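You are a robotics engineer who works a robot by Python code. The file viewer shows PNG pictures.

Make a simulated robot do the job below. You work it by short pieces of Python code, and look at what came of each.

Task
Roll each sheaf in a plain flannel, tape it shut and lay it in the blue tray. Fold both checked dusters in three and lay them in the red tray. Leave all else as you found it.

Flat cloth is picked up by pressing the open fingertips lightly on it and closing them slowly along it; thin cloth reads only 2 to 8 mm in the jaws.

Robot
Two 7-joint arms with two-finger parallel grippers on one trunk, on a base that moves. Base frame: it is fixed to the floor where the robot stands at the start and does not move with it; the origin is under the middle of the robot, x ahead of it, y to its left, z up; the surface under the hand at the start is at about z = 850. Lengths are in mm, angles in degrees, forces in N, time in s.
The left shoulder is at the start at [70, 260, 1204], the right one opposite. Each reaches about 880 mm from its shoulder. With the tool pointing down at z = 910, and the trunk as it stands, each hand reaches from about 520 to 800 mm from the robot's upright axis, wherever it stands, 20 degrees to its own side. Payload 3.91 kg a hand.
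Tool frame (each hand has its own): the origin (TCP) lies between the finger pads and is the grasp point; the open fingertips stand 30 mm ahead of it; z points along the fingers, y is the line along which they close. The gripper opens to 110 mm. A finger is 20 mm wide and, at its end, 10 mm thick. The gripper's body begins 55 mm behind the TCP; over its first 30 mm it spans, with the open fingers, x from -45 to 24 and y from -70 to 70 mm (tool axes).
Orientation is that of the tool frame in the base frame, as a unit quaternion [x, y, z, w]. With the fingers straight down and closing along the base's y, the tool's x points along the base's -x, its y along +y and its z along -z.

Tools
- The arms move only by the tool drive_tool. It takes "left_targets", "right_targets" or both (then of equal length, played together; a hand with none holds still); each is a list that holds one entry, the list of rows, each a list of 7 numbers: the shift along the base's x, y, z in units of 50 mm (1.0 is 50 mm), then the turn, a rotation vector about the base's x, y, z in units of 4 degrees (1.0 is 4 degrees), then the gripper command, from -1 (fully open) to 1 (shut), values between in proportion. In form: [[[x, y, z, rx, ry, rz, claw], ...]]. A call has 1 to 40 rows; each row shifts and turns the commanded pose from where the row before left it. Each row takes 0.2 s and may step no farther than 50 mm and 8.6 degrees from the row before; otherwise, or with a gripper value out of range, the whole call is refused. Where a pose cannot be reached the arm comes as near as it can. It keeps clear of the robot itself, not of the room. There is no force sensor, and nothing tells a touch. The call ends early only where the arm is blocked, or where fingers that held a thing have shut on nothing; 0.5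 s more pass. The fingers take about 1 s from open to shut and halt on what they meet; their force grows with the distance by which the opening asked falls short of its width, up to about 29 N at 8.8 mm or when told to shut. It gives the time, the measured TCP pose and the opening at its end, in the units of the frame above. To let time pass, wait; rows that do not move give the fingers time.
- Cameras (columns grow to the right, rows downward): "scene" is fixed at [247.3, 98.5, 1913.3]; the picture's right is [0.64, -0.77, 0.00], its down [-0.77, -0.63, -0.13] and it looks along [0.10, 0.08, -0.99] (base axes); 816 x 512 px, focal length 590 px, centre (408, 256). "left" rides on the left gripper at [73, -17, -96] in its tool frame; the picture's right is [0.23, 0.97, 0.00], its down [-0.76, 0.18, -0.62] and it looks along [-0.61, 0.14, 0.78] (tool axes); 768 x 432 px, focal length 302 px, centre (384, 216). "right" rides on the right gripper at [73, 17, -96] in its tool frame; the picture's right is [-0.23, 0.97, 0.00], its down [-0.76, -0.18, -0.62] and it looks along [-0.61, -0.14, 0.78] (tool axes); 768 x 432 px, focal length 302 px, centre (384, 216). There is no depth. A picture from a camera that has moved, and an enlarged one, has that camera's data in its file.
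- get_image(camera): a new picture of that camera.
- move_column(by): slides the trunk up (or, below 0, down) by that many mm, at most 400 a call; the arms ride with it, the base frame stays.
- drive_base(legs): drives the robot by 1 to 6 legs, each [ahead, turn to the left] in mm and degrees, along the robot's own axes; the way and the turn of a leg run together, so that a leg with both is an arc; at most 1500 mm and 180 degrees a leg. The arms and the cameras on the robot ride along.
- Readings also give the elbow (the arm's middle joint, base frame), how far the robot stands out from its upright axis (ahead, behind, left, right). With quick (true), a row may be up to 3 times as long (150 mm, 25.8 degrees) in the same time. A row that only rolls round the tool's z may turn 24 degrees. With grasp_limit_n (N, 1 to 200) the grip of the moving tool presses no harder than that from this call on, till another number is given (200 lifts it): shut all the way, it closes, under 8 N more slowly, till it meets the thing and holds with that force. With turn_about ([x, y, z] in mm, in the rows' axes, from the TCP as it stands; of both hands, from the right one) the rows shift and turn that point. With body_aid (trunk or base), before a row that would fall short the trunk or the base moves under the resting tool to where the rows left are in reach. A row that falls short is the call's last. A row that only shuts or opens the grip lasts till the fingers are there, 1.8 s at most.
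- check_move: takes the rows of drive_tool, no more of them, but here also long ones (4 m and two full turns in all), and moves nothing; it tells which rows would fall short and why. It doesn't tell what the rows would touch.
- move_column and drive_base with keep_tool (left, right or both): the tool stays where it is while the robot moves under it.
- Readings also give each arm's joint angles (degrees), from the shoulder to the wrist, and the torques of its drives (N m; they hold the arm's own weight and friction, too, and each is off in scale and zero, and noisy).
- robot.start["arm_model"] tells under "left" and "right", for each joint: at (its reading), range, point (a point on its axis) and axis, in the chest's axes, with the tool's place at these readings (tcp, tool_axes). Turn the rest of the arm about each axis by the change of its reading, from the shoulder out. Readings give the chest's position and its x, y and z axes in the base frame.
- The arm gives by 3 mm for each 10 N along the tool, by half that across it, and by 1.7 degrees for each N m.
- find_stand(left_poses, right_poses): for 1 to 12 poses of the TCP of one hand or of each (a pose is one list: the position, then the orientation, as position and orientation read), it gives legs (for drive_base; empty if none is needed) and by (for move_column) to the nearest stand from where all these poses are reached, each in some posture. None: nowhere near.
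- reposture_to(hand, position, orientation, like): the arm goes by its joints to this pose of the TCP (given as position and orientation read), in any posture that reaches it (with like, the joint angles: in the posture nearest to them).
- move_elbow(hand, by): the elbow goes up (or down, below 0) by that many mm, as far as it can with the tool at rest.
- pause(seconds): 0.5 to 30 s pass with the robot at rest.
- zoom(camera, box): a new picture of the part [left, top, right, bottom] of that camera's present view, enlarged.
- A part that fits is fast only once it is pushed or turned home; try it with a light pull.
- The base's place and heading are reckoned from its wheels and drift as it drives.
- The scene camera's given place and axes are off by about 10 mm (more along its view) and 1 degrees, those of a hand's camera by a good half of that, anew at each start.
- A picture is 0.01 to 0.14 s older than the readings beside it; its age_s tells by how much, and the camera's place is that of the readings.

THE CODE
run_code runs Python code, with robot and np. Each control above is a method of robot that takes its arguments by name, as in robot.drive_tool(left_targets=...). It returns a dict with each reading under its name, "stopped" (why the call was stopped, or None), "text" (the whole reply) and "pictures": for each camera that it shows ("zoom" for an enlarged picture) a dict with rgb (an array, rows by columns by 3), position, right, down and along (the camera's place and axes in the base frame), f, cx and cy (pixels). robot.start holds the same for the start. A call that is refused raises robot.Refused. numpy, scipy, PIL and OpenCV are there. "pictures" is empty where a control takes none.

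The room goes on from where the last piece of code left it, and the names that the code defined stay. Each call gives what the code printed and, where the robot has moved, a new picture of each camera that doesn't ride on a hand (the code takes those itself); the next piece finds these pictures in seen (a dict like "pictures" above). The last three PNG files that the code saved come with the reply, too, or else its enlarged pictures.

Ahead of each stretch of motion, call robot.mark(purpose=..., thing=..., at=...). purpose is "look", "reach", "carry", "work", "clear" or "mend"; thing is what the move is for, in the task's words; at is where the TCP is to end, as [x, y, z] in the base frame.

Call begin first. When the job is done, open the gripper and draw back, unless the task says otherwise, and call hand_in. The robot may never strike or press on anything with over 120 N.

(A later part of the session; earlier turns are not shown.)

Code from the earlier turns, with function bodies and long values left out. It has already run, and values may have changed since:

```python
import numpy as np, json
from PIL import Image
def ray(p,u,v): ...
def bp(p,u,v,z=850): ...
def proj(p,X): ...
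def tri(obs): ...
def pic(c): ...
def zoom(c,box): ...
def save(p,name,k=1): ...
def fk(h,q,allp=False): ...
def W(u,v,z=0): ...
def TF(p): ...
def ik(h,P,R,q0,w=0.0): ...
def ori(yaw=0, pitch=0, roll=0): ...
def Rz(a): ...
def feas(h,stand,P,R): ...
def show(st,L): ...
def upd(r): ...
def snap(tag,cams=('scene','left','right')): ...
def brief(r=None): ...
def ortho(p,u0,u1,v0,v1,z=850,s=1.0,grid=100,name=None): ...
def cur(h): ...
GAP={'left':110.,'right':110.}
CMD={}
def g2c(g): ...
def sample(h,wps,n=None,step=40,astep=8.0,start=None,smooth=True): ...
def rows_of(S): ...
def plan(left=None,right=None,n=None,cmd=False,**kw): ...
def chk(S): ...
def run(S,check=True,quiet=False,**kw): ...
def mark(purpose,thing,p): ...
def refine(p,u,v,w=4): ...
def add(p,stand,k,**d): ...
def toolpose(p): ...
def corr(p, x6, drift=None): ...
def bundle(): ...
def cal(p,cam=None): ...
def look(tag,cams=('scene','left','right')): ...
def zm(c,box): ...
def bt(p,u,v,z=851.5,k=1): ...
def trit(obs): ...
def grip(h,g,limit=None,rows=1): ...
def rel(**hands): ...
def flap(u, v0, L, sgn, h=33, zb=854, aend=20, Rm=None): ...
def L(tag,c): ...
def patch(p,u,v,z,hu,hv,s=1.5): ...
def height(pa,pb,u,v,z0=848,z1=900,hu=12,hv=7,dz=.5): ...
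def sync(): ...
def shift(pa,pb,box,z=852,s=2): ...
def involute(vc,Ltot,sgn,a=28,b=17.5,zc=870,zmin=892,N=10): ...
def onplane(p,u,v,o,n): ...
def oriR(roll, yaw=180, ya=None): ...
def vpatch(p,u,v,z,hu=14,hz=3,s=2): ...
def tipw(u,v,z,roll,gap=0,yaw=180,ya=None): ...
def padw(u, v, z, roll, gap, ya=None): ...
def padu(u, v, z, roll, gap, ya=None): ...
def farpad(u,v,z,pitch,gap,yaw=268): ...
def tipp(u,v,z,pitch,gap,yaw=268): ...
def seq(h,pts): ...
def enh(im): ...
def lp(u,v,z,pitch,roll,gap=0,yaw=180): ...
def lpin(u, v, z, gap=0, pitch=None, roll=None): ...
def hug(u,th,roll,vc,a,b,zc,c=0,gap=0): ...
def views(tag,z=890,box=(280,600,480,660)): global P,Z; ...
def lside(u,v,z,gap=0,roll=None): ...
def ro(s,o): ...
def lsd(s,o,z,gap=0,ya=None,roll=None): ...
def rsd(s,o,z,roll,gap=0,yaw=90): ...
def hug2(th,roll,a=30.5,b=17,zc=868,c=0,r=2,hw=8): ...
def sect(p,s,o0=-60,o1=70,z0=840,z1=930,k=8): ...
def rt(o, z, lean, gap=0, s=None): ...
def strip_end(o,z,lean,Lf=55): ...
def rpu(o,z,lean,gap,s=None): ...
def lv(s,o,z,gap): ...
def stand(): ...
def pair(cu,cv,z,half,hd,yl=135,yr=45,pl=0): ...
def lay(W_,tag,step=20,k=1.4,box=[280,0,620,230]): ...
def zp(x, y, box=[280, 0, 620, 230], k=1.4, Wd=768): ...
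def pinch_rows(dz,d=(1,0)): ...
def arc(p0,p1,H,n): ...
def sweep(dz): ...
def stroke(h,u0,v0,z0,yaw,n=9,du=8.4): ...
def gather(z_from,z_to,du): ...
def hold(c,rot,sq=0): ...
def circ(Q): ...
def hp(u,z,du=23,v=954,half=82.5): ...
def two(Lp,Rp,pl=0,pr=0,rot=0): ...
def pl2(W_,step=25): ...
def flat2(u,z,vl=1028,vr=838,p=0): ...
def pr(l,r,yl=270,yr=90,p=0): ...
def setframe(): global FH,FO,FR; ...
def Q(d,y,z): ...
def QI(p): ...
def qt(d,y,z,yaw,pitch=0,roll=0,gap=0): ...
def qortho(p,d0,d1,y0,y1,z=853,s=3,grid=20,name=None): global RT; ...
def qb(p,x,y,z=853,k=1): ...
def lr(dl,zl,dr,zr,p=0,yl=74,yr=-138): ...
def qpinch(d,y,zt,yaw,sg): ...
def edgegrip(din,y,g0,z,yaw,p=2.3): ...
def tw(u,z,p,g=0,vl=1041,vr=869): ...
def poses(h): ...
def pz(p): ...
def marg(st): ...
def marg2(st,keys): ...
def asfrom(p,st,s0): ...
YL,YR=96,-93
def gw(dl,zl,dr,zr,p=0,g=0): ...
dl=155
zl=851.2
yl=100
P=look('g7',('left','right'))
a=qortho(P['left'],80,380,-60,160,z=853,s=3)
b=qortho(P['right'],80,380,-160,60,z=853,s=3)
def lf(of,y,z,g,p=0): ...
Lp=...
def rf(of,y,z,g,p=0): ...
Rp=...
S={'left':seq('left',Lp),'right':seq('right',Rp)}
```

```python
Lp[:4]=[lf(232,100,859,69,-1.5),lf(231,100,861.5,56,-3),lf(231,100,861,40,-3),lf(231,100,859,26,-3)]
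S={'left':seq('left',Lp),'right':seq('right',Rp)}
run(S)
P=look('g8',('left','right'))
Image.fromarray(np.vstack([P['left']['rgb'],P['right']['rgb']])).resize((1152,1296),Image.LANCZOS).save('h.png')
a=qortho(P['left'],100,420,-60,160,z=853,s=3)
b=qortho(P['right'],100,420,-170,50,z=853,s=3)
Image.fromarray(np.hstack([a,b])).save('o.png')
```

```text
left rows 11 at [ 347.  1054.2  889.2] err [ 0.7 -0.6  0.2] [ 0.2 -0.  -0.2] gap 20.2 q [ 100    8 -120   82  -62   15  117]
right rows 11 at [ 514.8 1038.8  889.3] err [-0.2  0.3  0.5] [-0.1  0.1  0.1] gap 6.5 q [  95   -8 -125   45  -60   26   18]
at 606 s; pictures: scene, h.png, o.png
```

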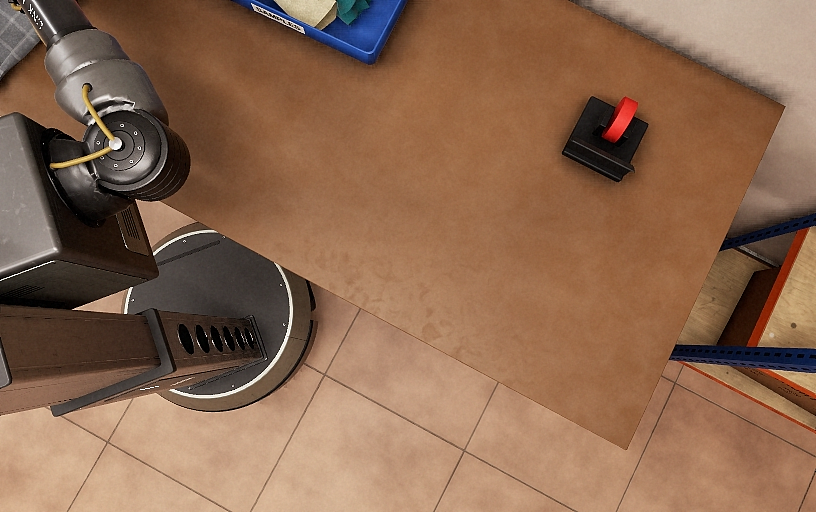

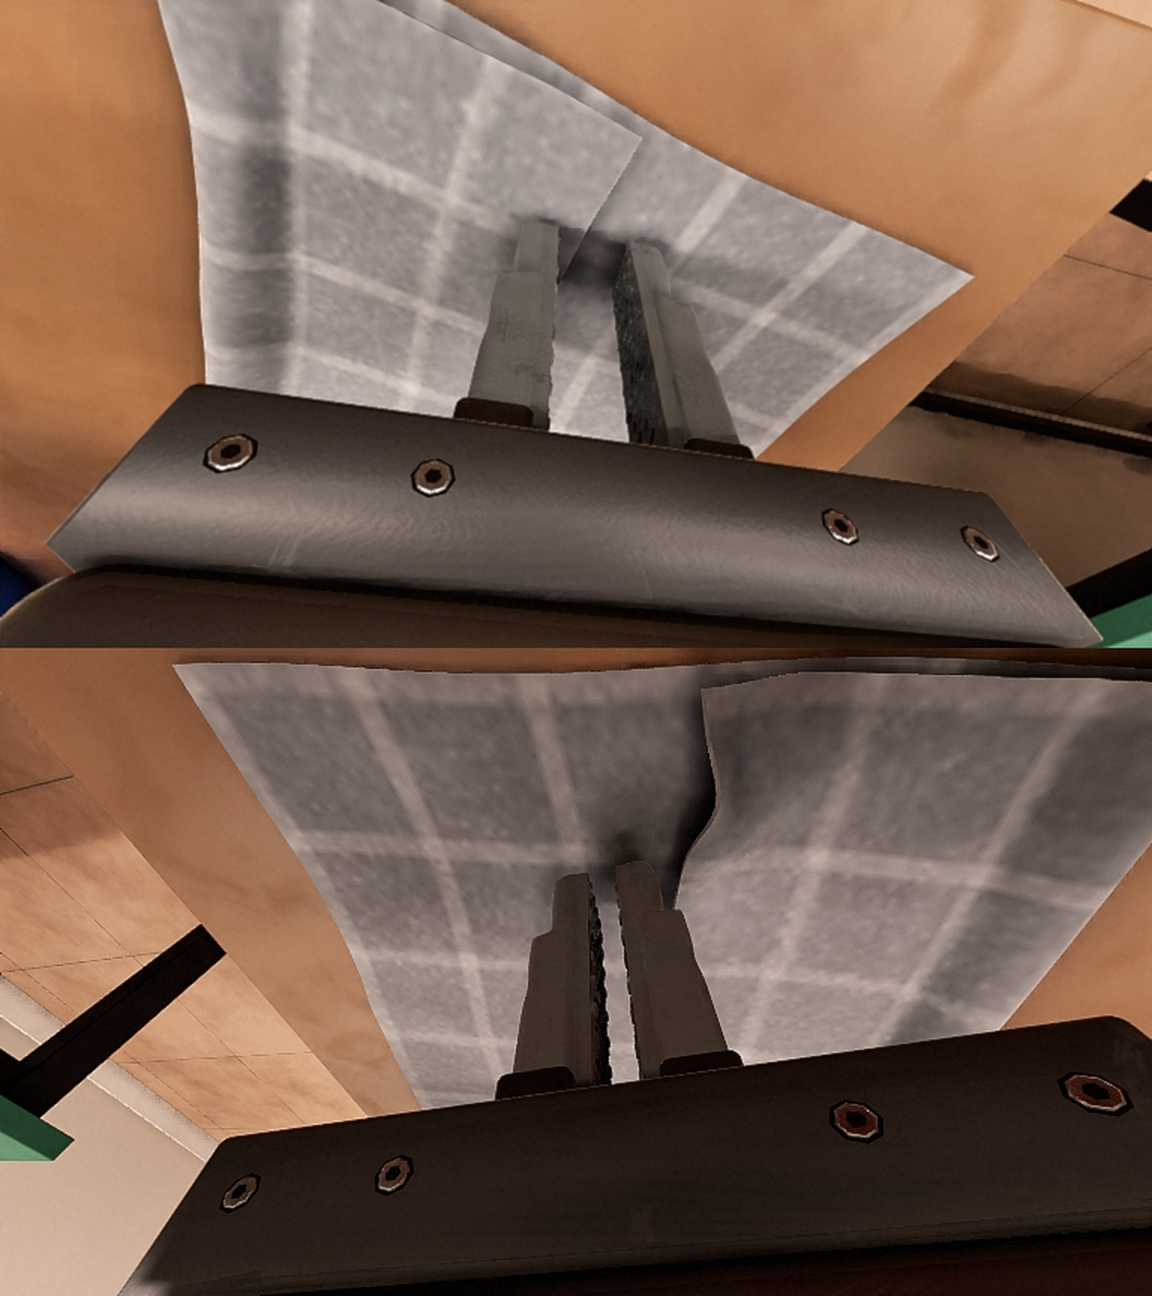

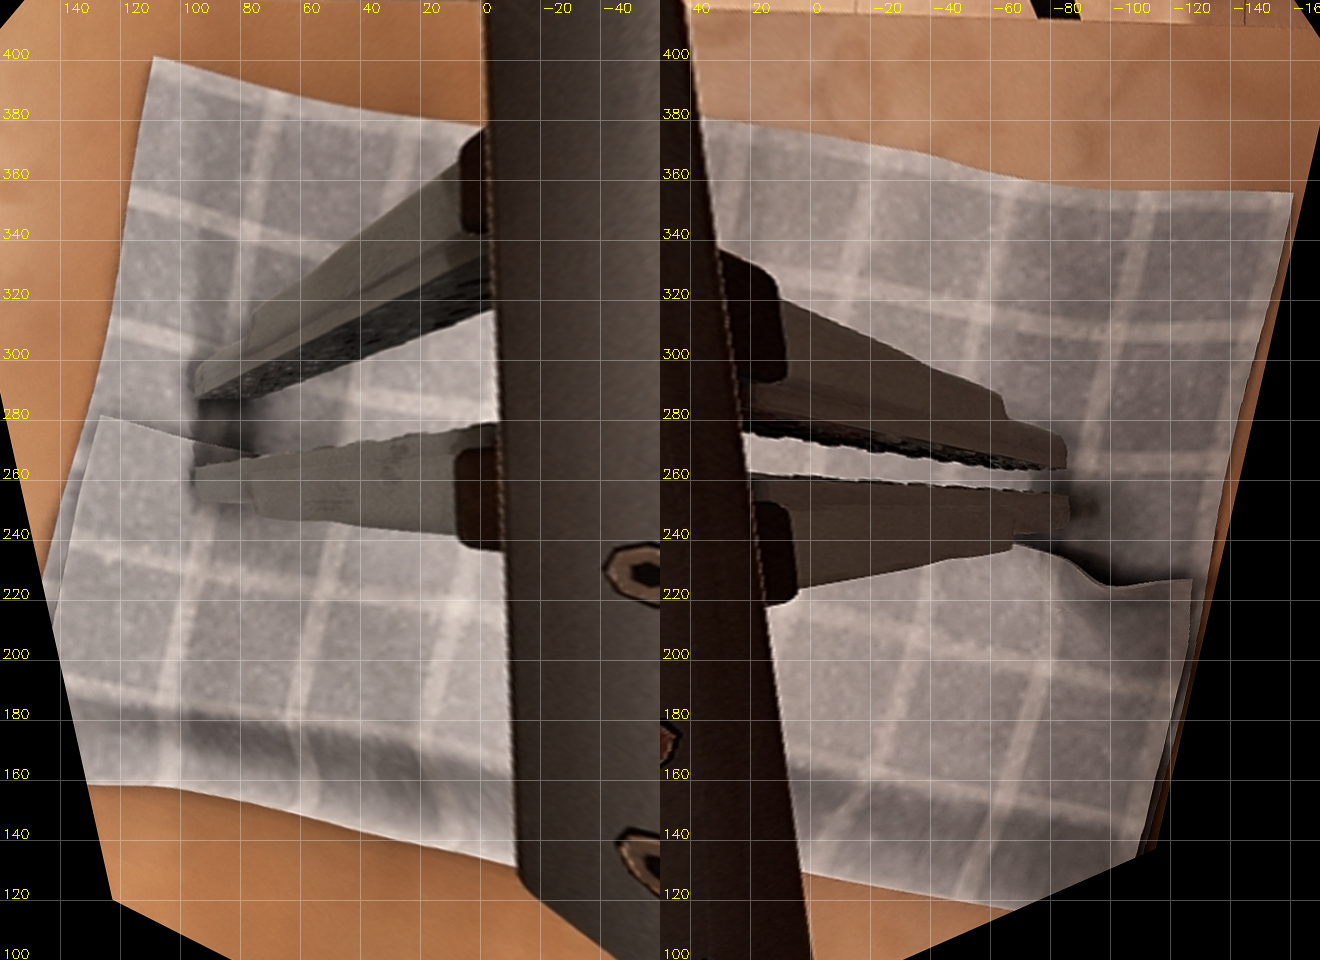

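```python
o=Q(135,17,0);FO=o.copy();FH=81.5;FR=Rz(FH);print(FO)
s0=stand()
def arcend(s,L_,th):
    ch=L_*(np.sinc(np.radians(th)/2/np.pi));a=np.radians(s[2]+th/2)
    return (s[0]+ch*np.cos(a),s[1]+ch*np.sin(a),s[2]+th,s[3])
def marg3(st,keys,yy=95):
    ms=[]
    for h in('left','right'):
        q0=np.array([98,8,-112,100,-68,3,90.])
        for (d,z) in keys:
            P_,R_,_=qt(d,yy if h=='left' else -yy,z,270 if h=='left' else 90)
            Rb=Rz(st[2]);q,err,m,el=ik(h,Rb.T@(P_-[st[0],st[1],st[3]]),Rb.T@R_,q0)
            ms.append((round(m),round(q[3])) if err<2 else (-round(err),0))
    return ms
for L_ in(60,80,100,120):
    for th in(4,8,12,16):
        st=arcend(s0,L_,th);print(L_,th,np.round(st[:3]),marg3(st,[(225,850),(130,935),(-5,850)]))
```

```text
[423.3  915.32   0.  ]
60 4 [ 92. 606.  54.] [(13, 69), (14, 95), (13, 109), (-55, 0), (12, 72), (14, 107)]
60 8 [ 90. 608.  58.] [(12, 61), (14, 89), (13, 104), (11, 27), (12, 79), (14, 111)]
60 12 [ 88. 609.  62.] [(11, 51), (14, 83), (12, 99), (9, 35), (12, 85), (13, 116)]
60 16 [ 86. 610.  66.] [(6, 38), (13, 77), (7, 95), (10, 49), (11, 91), (12, 120)]
80 4 [104. 622.  54.] [(13, 76), (14, 100), (13, 112), (8, 28), (13, 79), (14, 112)]
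80 8 [102. 624.  58.] [(13, 69), (14, 95), (13, 108), (10, 35), (13, 85), (13, 116)]
80 12 [100. 625.  62.] [(12, 61), (14, 89), (11, 103), (11, 50), (12, 91), (13, 120)]
80 16 [ 97. 627.  66.] [(10, 51), (14, 83), (7, 99), (11, 60), (12, 97), (12, 124)]
100 4 [117. 638.  54.] [(13, 83), (14, 105), (13, 116), (10, 35), (13, 85), (14, 116)]
100 8 [114. 640.  58.] [(13, 76), (15, 100), (13, 112), (11, 49), (13, 91), (13, 120)]
100 12 [111. 642.  62.] [(13, 69), (15, 94), (11, 107), (12, 60), (13, 97), (13, 125)]
100 16 [108. 643.  66.] [(12, 60), (15, 88), (7, 103), (12, 68), (12, 102), (12, 129)]
120 4 [129. 653.  54.] [(14, 89), (15, 110), (13, 120), (11, 49), (14, 91), (14, 120)]
120 8 [126. 656.  58.] [(14, 83), (15, 104), (13, 115), (12, 60), (14, 97), (13, 125)]
120 12 [122. 658.  62.] [(13, 76), (15, 99), (10, 111), (12, 68), (13, 102), (12, 129)]
120 16 [119. 660.  66.] [(13, 68), (15, 94), (6, 106), (13, 75), (12, 107), (11, 133)]
at 606 s; pictures: none, as the robot has not moved
```

```python
st2=arcend(s0,95,10)
YL,YR=95,-95
hl=asfrom(qt(218,YL,915,270,0,0,38),st2,s0);hr=asfrom(qt(218,YR,915,90,0,0,38),st2,s0)
print(hl[0],hr[0])
up=[(CMD[h][0]+[0,0,22],CMD[h][1],GAP[h]+6) for h in('left','right')]
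S=pl2([tuple(up),(hl,hr)],step=28)
mark('reach','grey duster',Q(218,YL,881))
run(S)
r=upd(robot.drive_base(legs=[[95,10]]));print(r['stopped']);sync();print(stand());brief()
P=look('g9',('left','right'))
a=qortho(P['left'],-30,290,-60,160,z=852.5,s=3)
b=qortho(P['right'],-30,290,-160,60,z=852.5,s=3)
Image.fromarray(np.hstack([a,b])).save('o.png')
for h in('left','right'): print(h,QI(cur(h)[0]).round(1))
```

```text
[ 390.91 1016.22  945.  ] [571.09 955.93 945.  ]
left rows 5 at [ 392.4 1014.3  945.1] err [ 1.5 -1.9  0.1] [0.  0.1 0.2] gap 37.7 q [ 106   -1 -120   79  -63   22  103]
right rows 5 at [572.7 954.3 944.6] err [ 1.6 -1.6 -0.4] [-0.2  0.2  0.1] gap 37.7 q [ 101    6 -116   61  -73   21   33]
None
(np.float64(105.13055217502439), np.float64(636.1104440263298), 59.5, 1202.4)
t 610.2 stopped None base [-23.8, 644.3, 71.0] chest 1202.4
  left uvz [ 364.6 1143.4  944.6] gap 37.7 q [ 106   -1 -120   79  -63   22  103]
  right uvz [ 551.9 1115.6  944. ] gap 37.7 q [ 101    6 -116   61  -73   22   33]
left [216.9  91.8 944.6]
right [217.  -97.6 944. ]
at 610 s; pictures: scene, o.png
```

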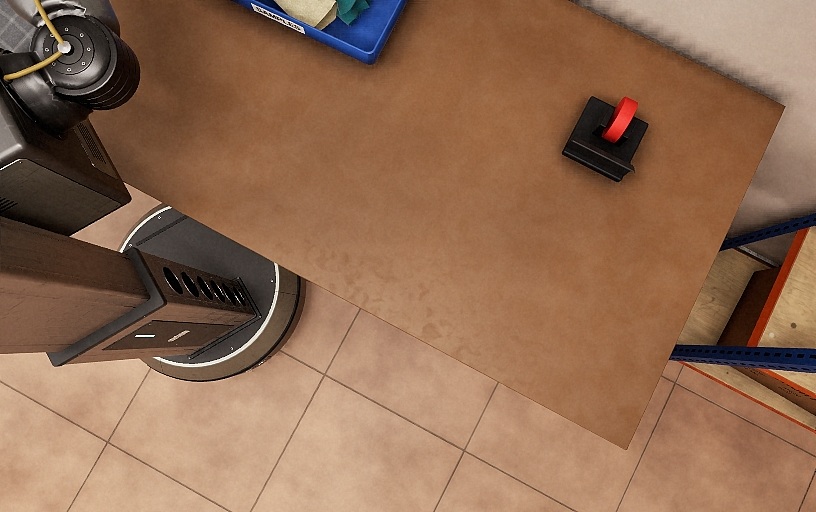

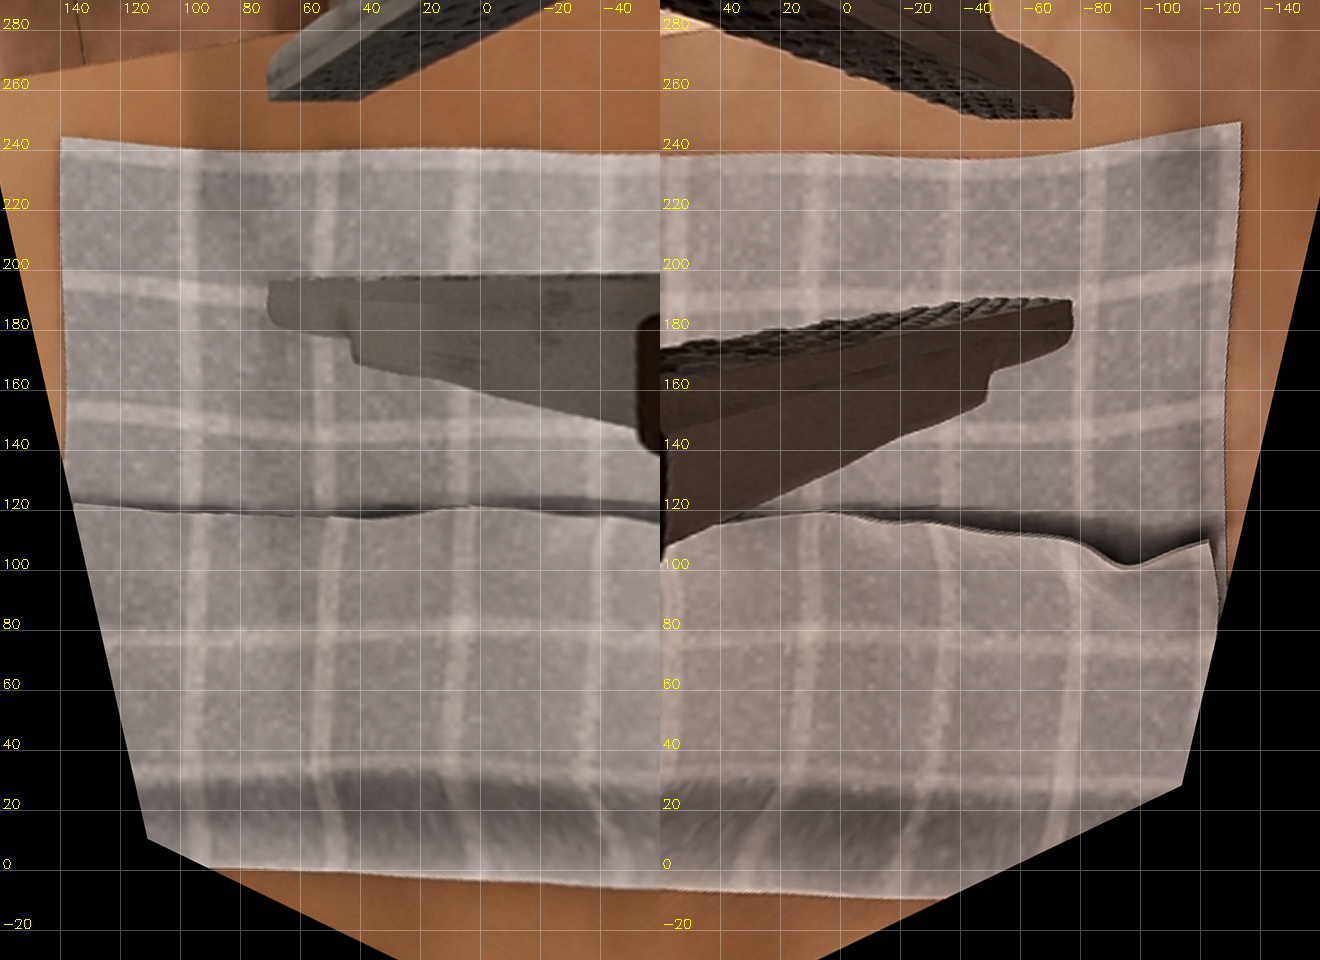

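```python
YL,YR=98,-92
S=pl2([(qt(217,YL,882,270,0,0,38),qt(219,YR,882,90,0,0,38))],step=35)
S['left']+=qpinch(217,YL,849,270,-1)
S['right']+=qpinch(219,YR,848.2,90,-1)
print(chk(S))
n0=len(S['left'])-9
run({h:s[:n0] for h,s in S.items()})
S2={h:s[n0-1:] for h,s in S.items()}
for h in('left','right'): print(h,QI(cur(h)[0]).round(1),QI(CMD[h][0]).round(1))
P=look('g10',('left','right'))
a=qortho(P['left'],120,280,0,160,z=852,s=4)
b=qortho(P['right'],120,280,-160,0,z=852,s=4)
Image.fromarray(np.hstack([a,b])).save('o.png')
```

```text
every row is in reach
left rows 4 at [ 357.5 1143.8  882.2] err [-0.9 -0.6  3.2] [ 0.3 -0.2  0.1] gap 37.7 q [  99   -1 -122   77  -60   16  102]
right rows 4 at [ 545.  1117.6  880.7] err [-1.7 -0.7  2.5] [ 0.1 -0.1  0.1] gap 37.7 q [  94    5 -117   58  -69   17   33]
left [216.2  98.8 882.2] [217.  98. 879.]
right [218.  -90.4 880.7] [219.  -92.  878.2]
at 611 s; pictures: scene, o.png
```

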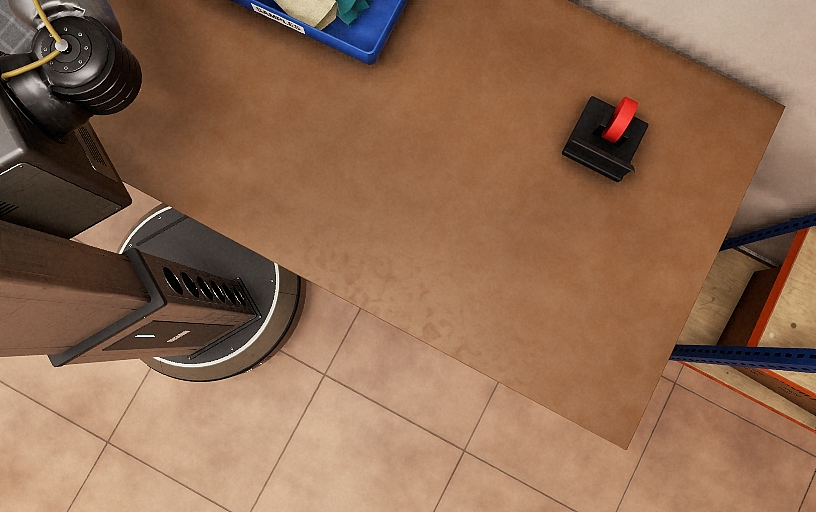

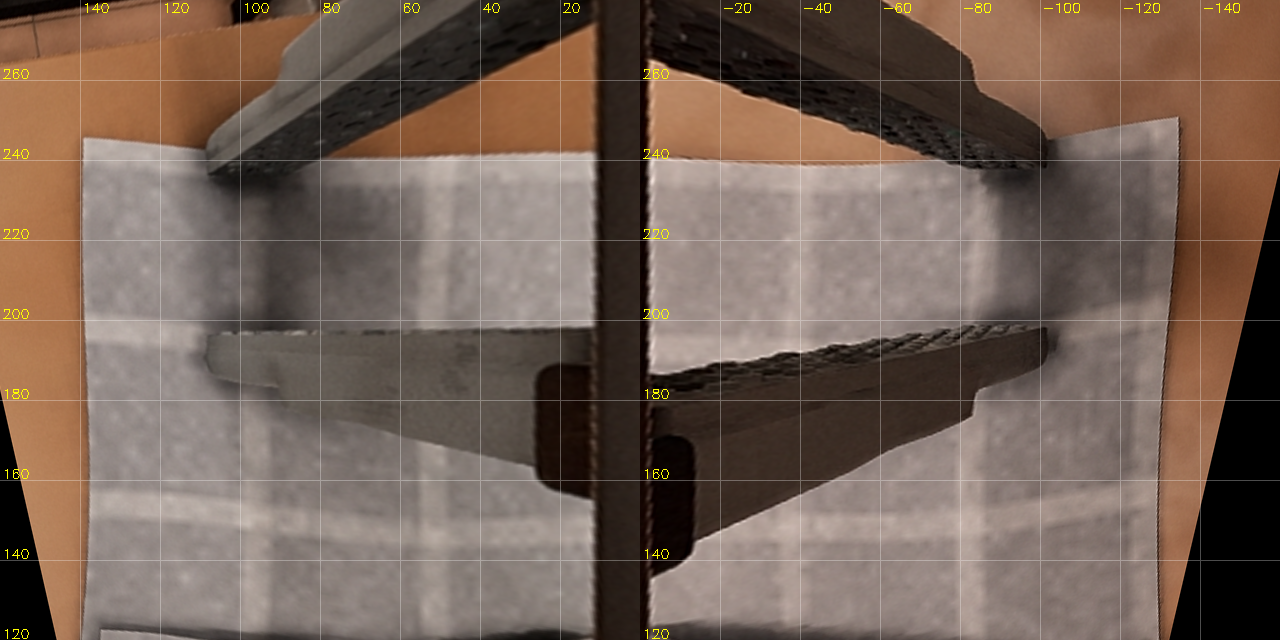

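```python
run(S2)
P=look('g11',('left','right'))
Image.fromarray(np.vstack([P['left']['rgb'],P['right']['rgb']])).resize((1152,1296),Image.LANCZOS).save('h.png')
a=qortho(P['left'],100,260,0,160,z=852,s=4)
b=qortho(P['right'],100,260,-160,0,z=852,s=4)
Image.fromarray(np.hstack([a,b])).save('o.png')
```

```text
left rows 9 at [ 355.8 1131.7  882.2] err [-0.7  0.6  2. ] [ 0.4 -0.3 -0.3] gap 2.4 q [ 100   -1 -121   80  -60   14  104]
right rows 9 at [ 543.4 1105.5  880.8] err [-1.3  0.5  1.4] [ 0.4 -0.4  0.2] gap 2.2 q [  94    8 -116   64  -69   14   36]
at 613 s; pictures: scene, h.png, o.png
```

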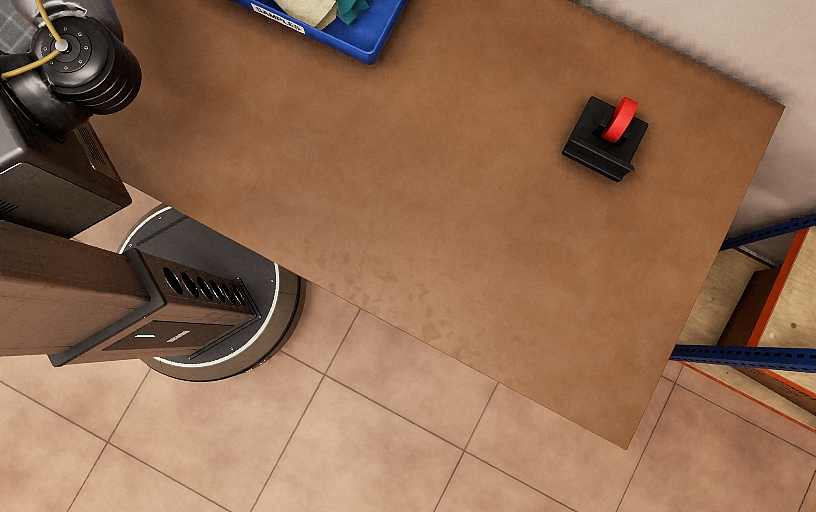

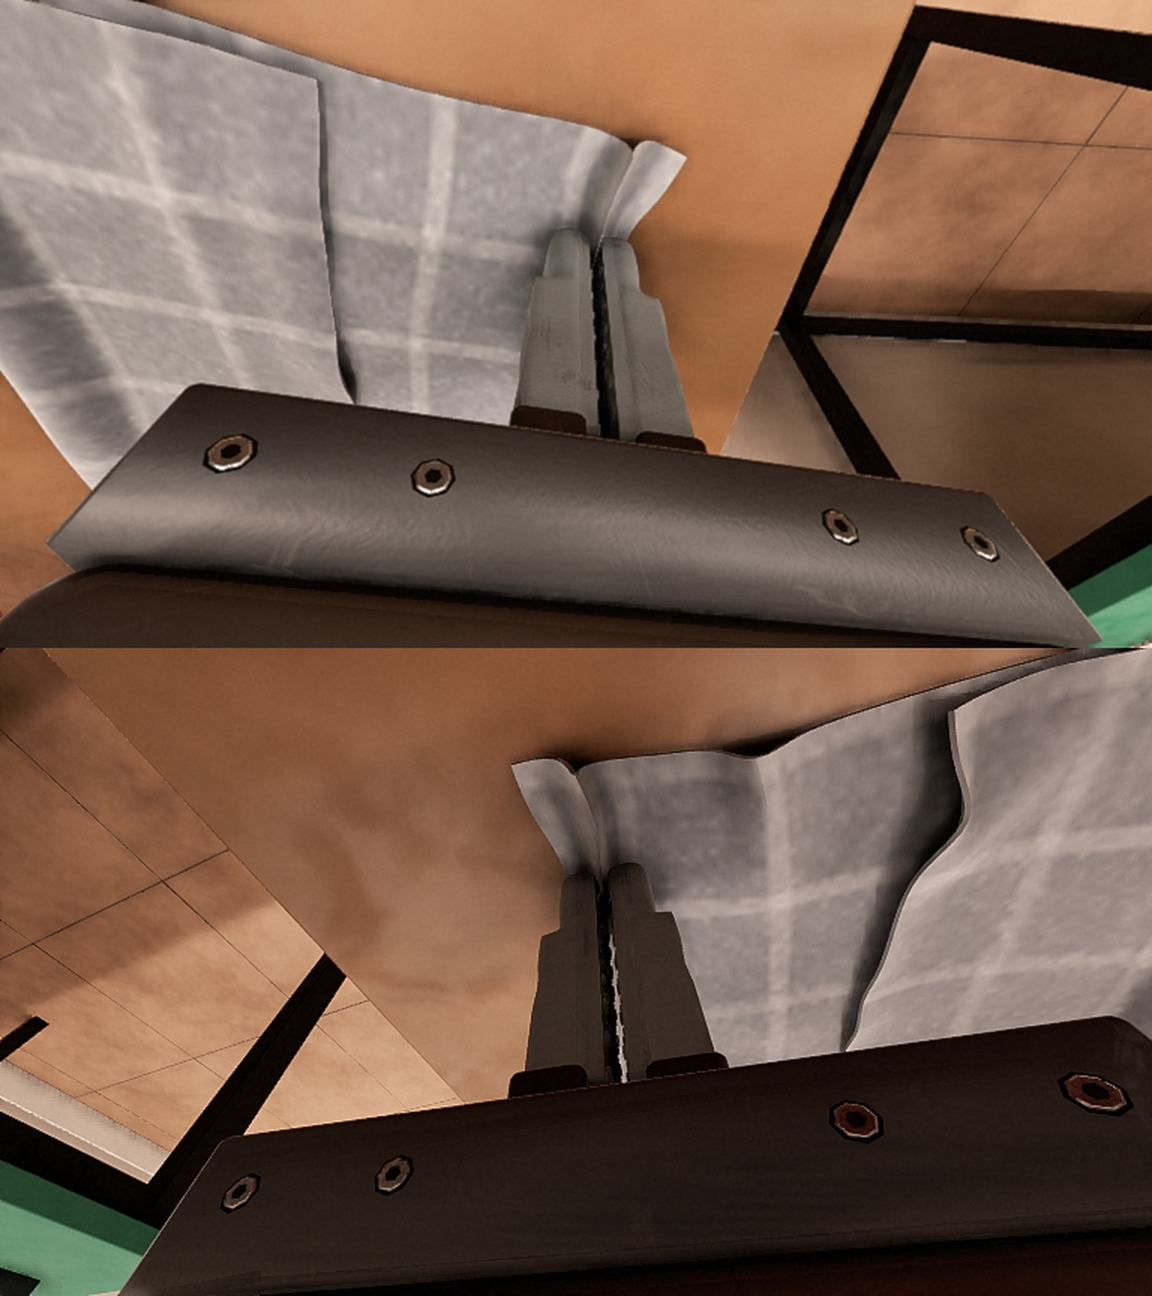

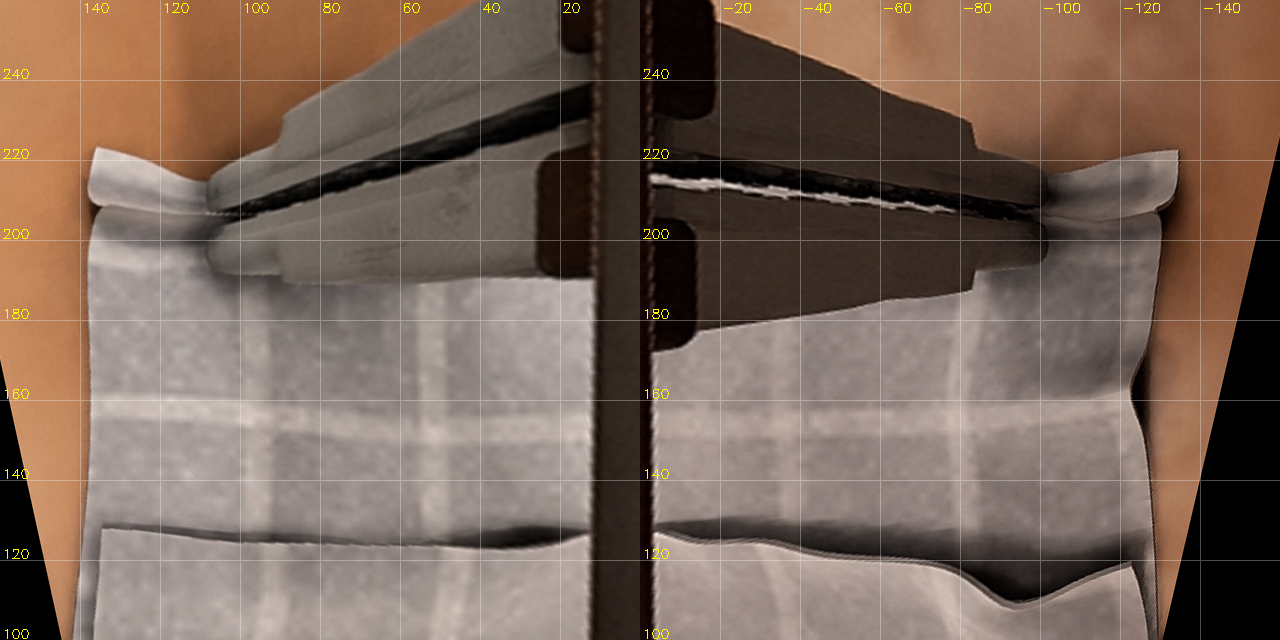

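```python
mark('work','grey duster',Q(54,YL,890))
S=pl2([gw(200,869,201,868),gw(186,895,187,894),gw(162,915,163,914),gw(128,924,129,923),gw(94,911,95,910),gw(68,885,69,884),gw(57,864,58,863)],step=16)
run(S)
P=look('g12',('left','right'))
Image.fromarray(np.vstack([P['left']['rgb'],P['right']['rgb']])).resize((1152,1296),Image.LANCZOS).save('h.png')
a=qortho(P['left'],-30,170,-20,160,z=854,s=4)
b=qortho(P['right'],-30,170,-160,20,z=854,s=4)
Image.fromarray(np.hstack([a,b])).save('o.png')
```

```text
left rows 14 at [332.8 988.  894.2] err [-2.   1.8  0.2] [ 0.2 -0.3 -0.3] gap 2.2 q [ 101   -5 -114  105  -64    4  130]
right rows 14 at [520.4 961.5 893.4] err [-2.4  2.5  0.4] [0.  0.  0.1] gap 2.2 q [  99   26 -113  108  -69    1   59]
at 617 s; pictures: scene, h.png, o.png
```

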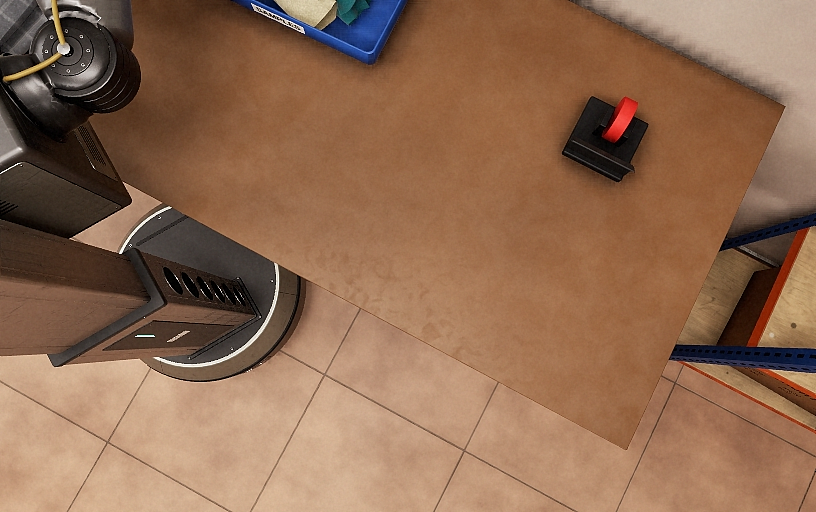

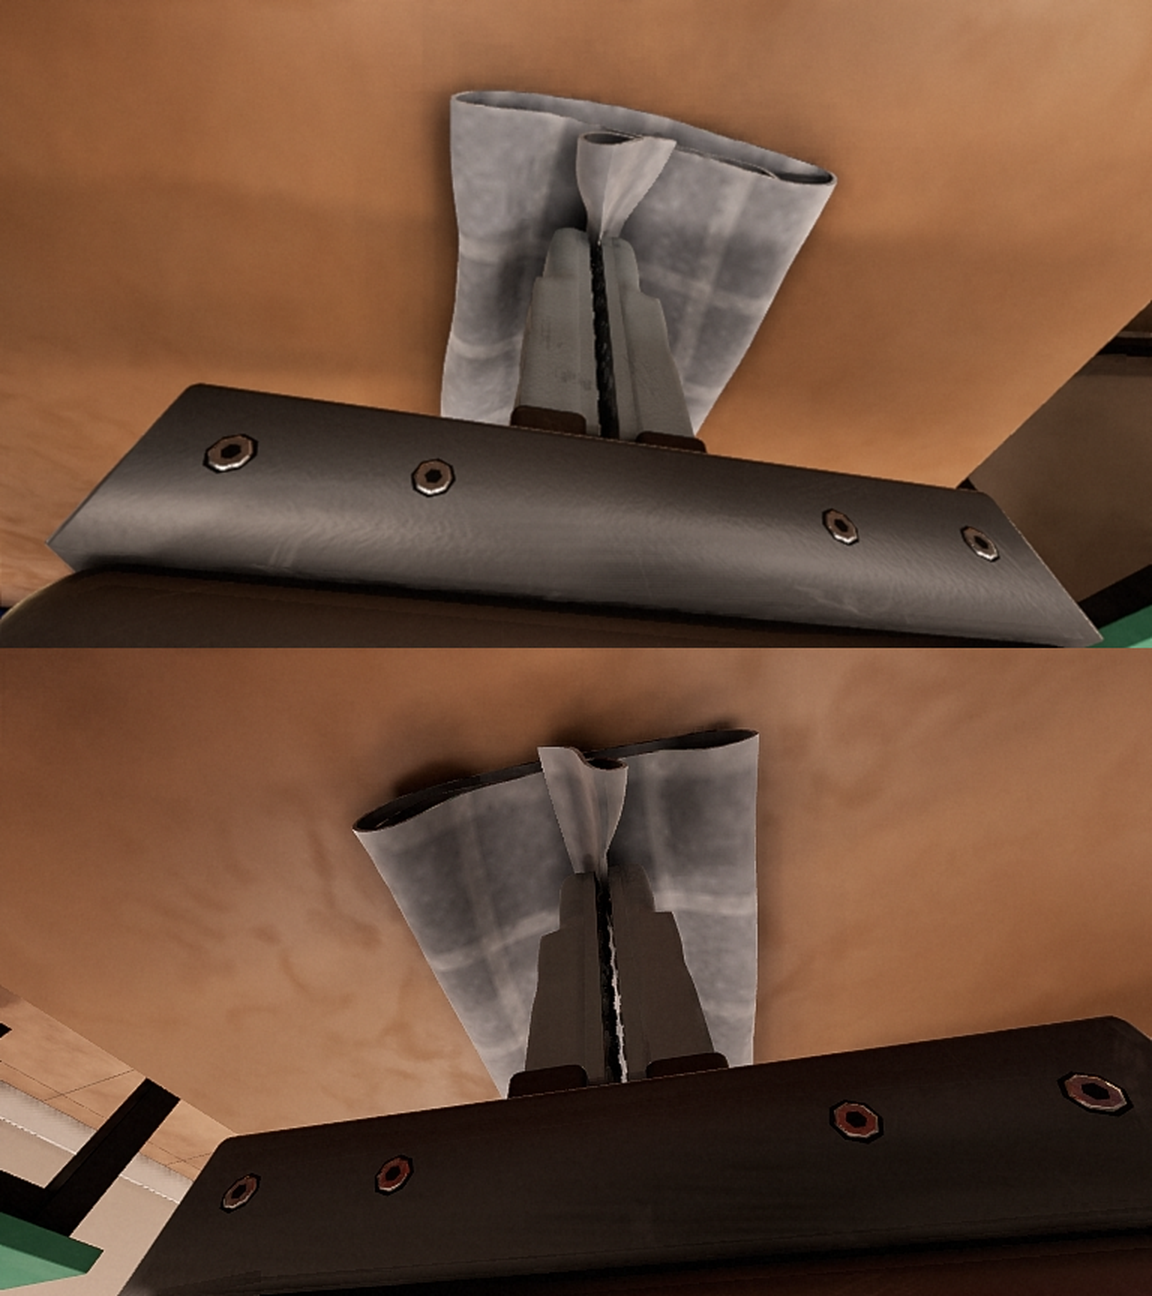

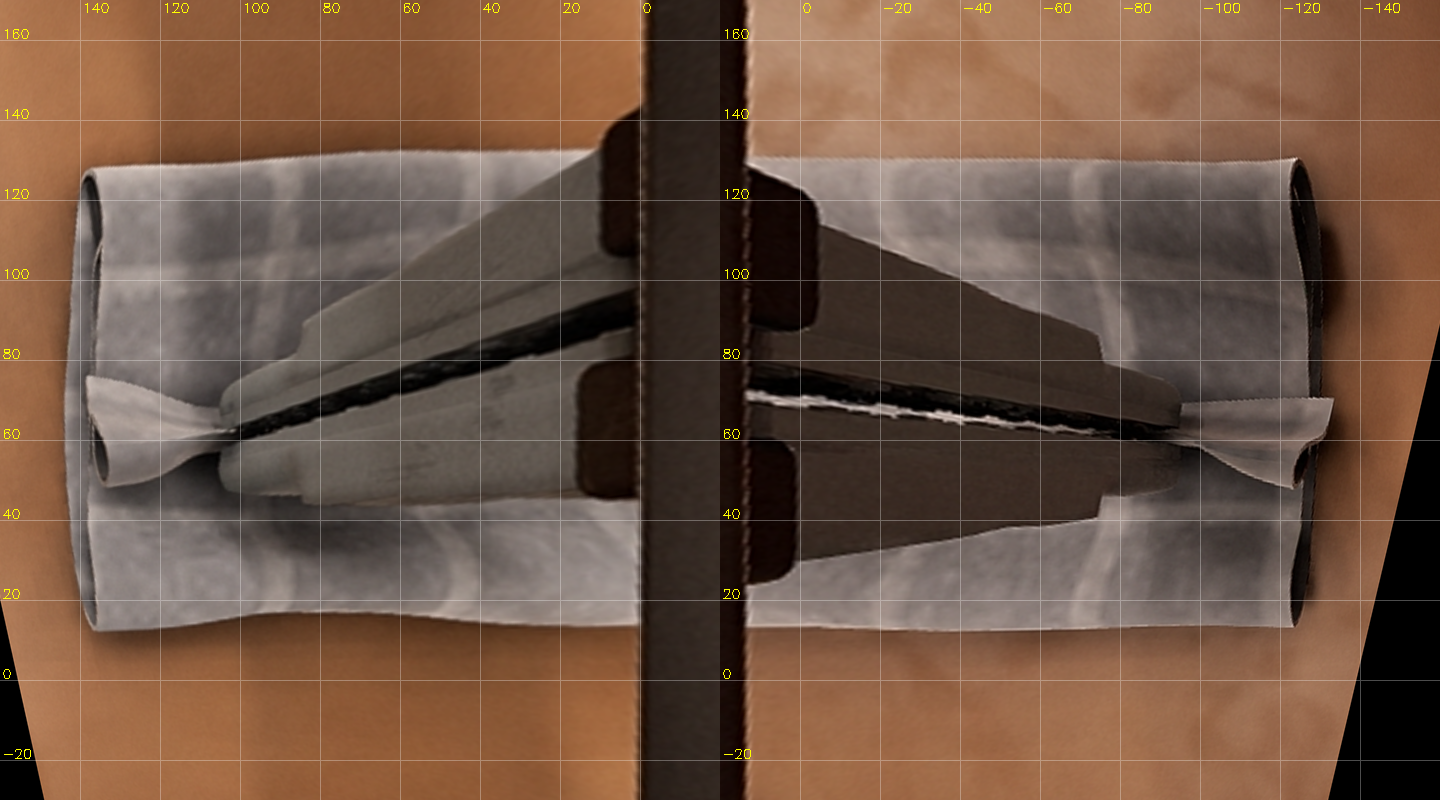

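```python
seqz=[(55,859.5,0),(54,859,10),(53,859.5,22),(53,862,30),(54,870,30),(59,880,29),(68,886,24),(76,887,20)]
Lp=[qt(d,YL,z,270,0,0,g) for d,z,g in seqz];Rp=[qt(d+1,YR,z-1,90,0,0,g) for d,z,g in seqz]
run({'left':seq('left',Lp),'right':seq('right',Rp)})
P=look('g13',('left','right'))
Image.fromarray(np.vstack([P['left']['rgb'],P['right']['rgb']])).resize((1152,1296),Image.LANCZOS).save('h.png')
a=qortho(P['left'],-30,170,-20,160,z=856,s=4)
b=qortho(P['right'],-30,170,-160,20,z=856,s=4)
Image.fromarray(np.hstack([a,b])).save('o.png')
for h in('left','right'): print(h,QI(cur(h)[0]).round(1),QI(CMD[h][0]).round(1))
```

```text
left rows 8 at [ 334.6 1006.8  917.6] err [-3.   1.8  0.6] [ 0.3 -0.2 -0.3] gap 19.7 q [ 103   -3 -112  104  -65    8  128]
right rows 8 at [523.4 979.9 917.3] err [-2.3  2.   1.3] [0.  0.1 0.1] gap 20.2 q [ 101   24 -113  105  -70    5   58]
left [ 77.4 101.2 917.6] [ 76.  98. 917.]
right [ 78.7 -89.4 917.3] [ 77. -92. 916.]
at 619 s; pictures: scene, h.png, o.png
```

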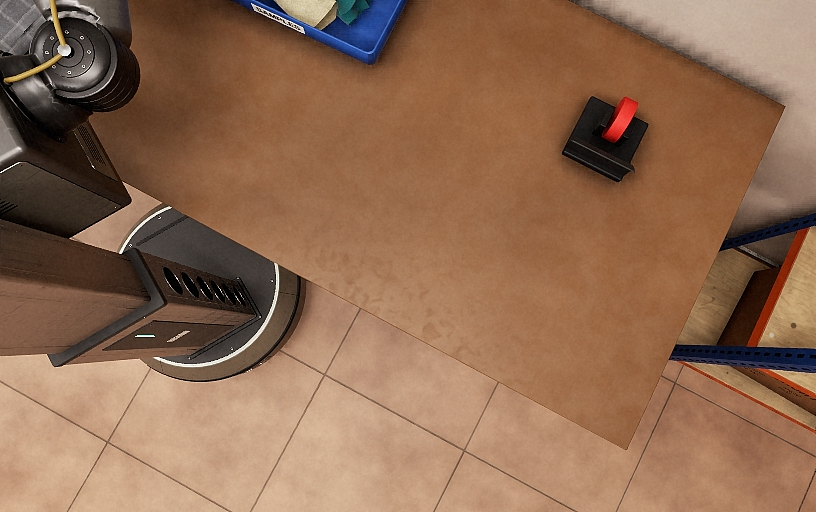

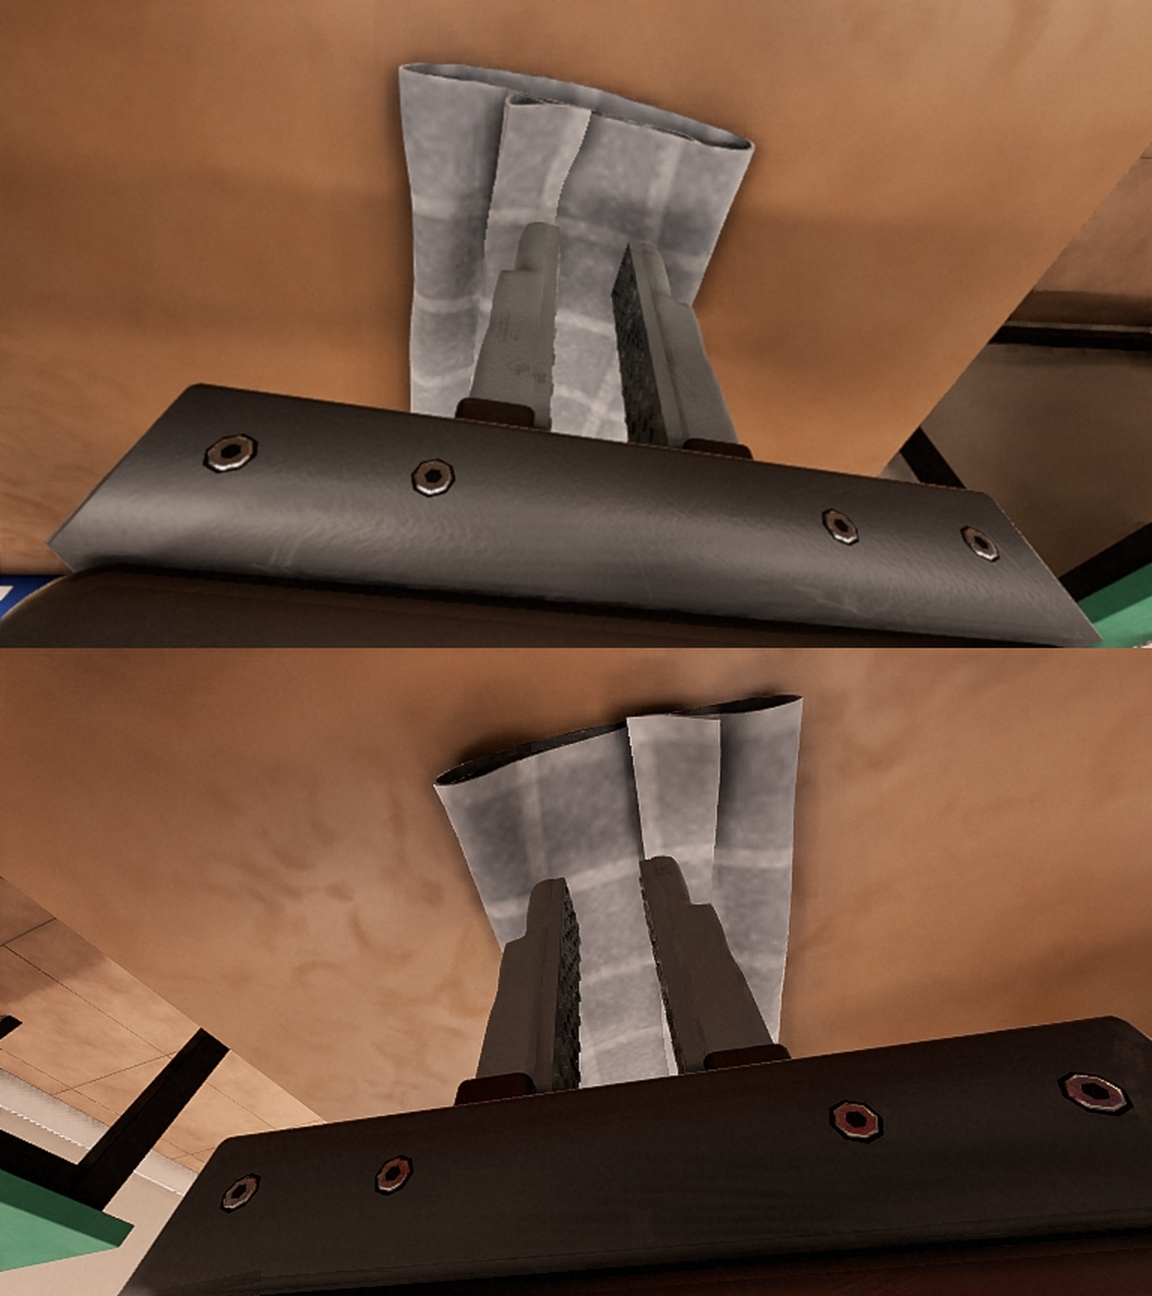

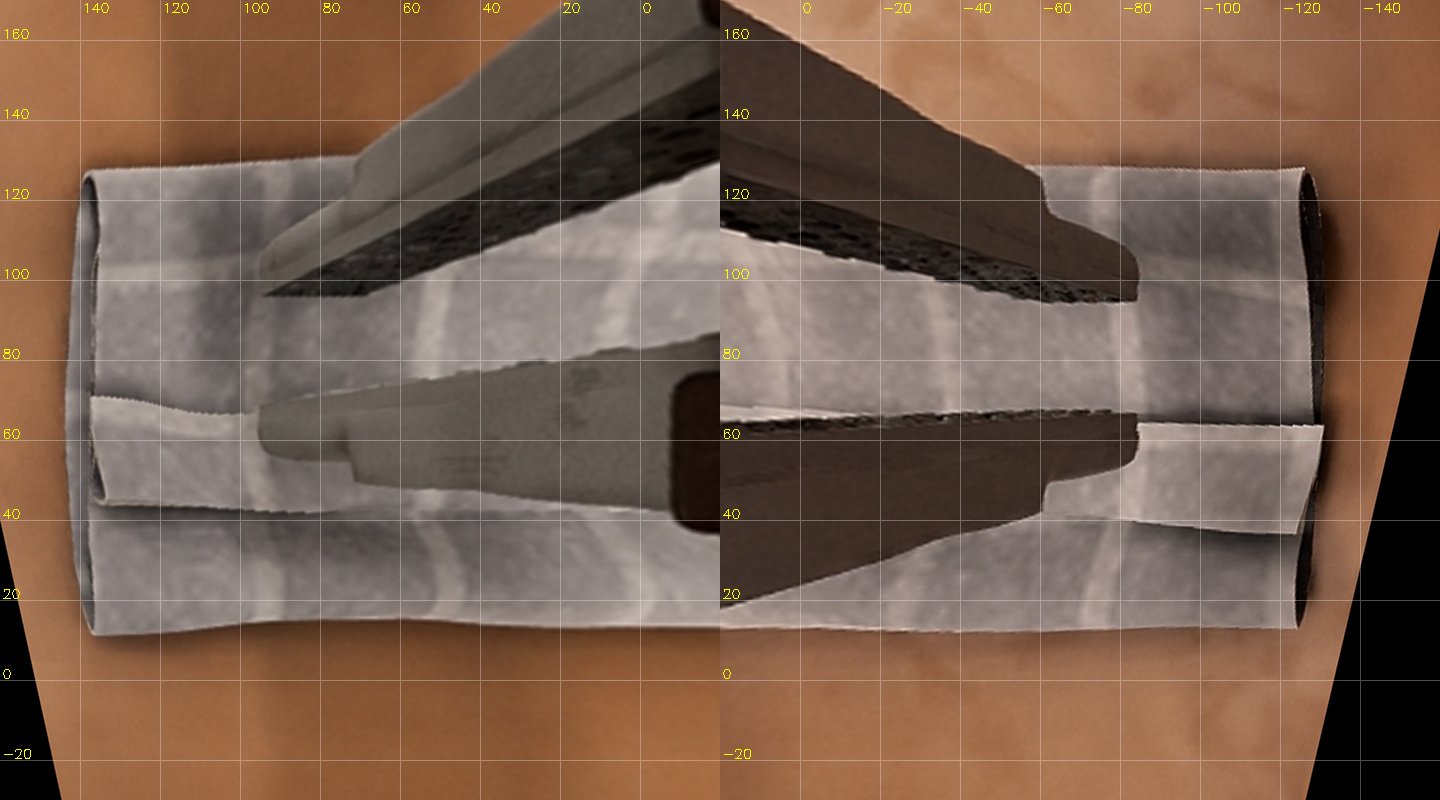

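```python
mark('work','grey duster',Q(52,YL,884))
pp=-1.4;tn=np.tan(np.radians(-pp))
def hp(d0,y,z0,yaw,g): return qt(d0-(g-3)/2,y,z0+(g/2+5)*tn,yaw,pp,0,g)
dl,dr,zl,zr=85,82,851.4,850.0
yl,yr=92,-88
Lp=[qt(83,95,876,270,-.7,0,8),qt(dl,yl,864,270,pp,0,3),qt(dl,yl,856,270,pp,0,3),hp(dl,yl,zl,270,3)]+[hp(dl,yl,zl,270,g) for g in(9,15,21,27,33)]
Rp=[qt(81,-90,875,90,-.7,0,8),qt(dr,yr,863,90,pp,0,3),qt(dr,yr,855,90,pp,0,3),hp(dr,yr,zr,90,3)]+[hp(dr,yr,zr,90,g) for g in(9,15,21,27,33)]
run({'left':seq('left',Lp),'right':seq('right',Rp)})
P=look('g14',('left','right'))
Image.fromarray(np.vstack([P['left']['rgb'],P['right']['rgb']])).resize((1152,1296),Image.LANCZOS).save('h.png')
a=qortho(P['left'],-30,170,-20,160,z=856,s=4)
b=qortho(P['right'],-30,170,-160,20,z=856,s=4)
Image.fromarray(np.hstack([a,b])).save('o.png')
```

```text
left rows 9 at [ 341.  1001.7  883.9] err [-1.8  2.9  2. ] [ 0.2 -0.3  0.1] gap 33.1 q [ 100   -5 -115  100  -62    6  126]
right rows 9 at [517.6 971.8 882.6] err [-2.7  2.5  2.1] [ 0.4 -0.4 -0. ] gap 32.6 q [  97   24 -114  104  -69    2   58]
at 622 s; pictures: scene, h.png, o.png
```

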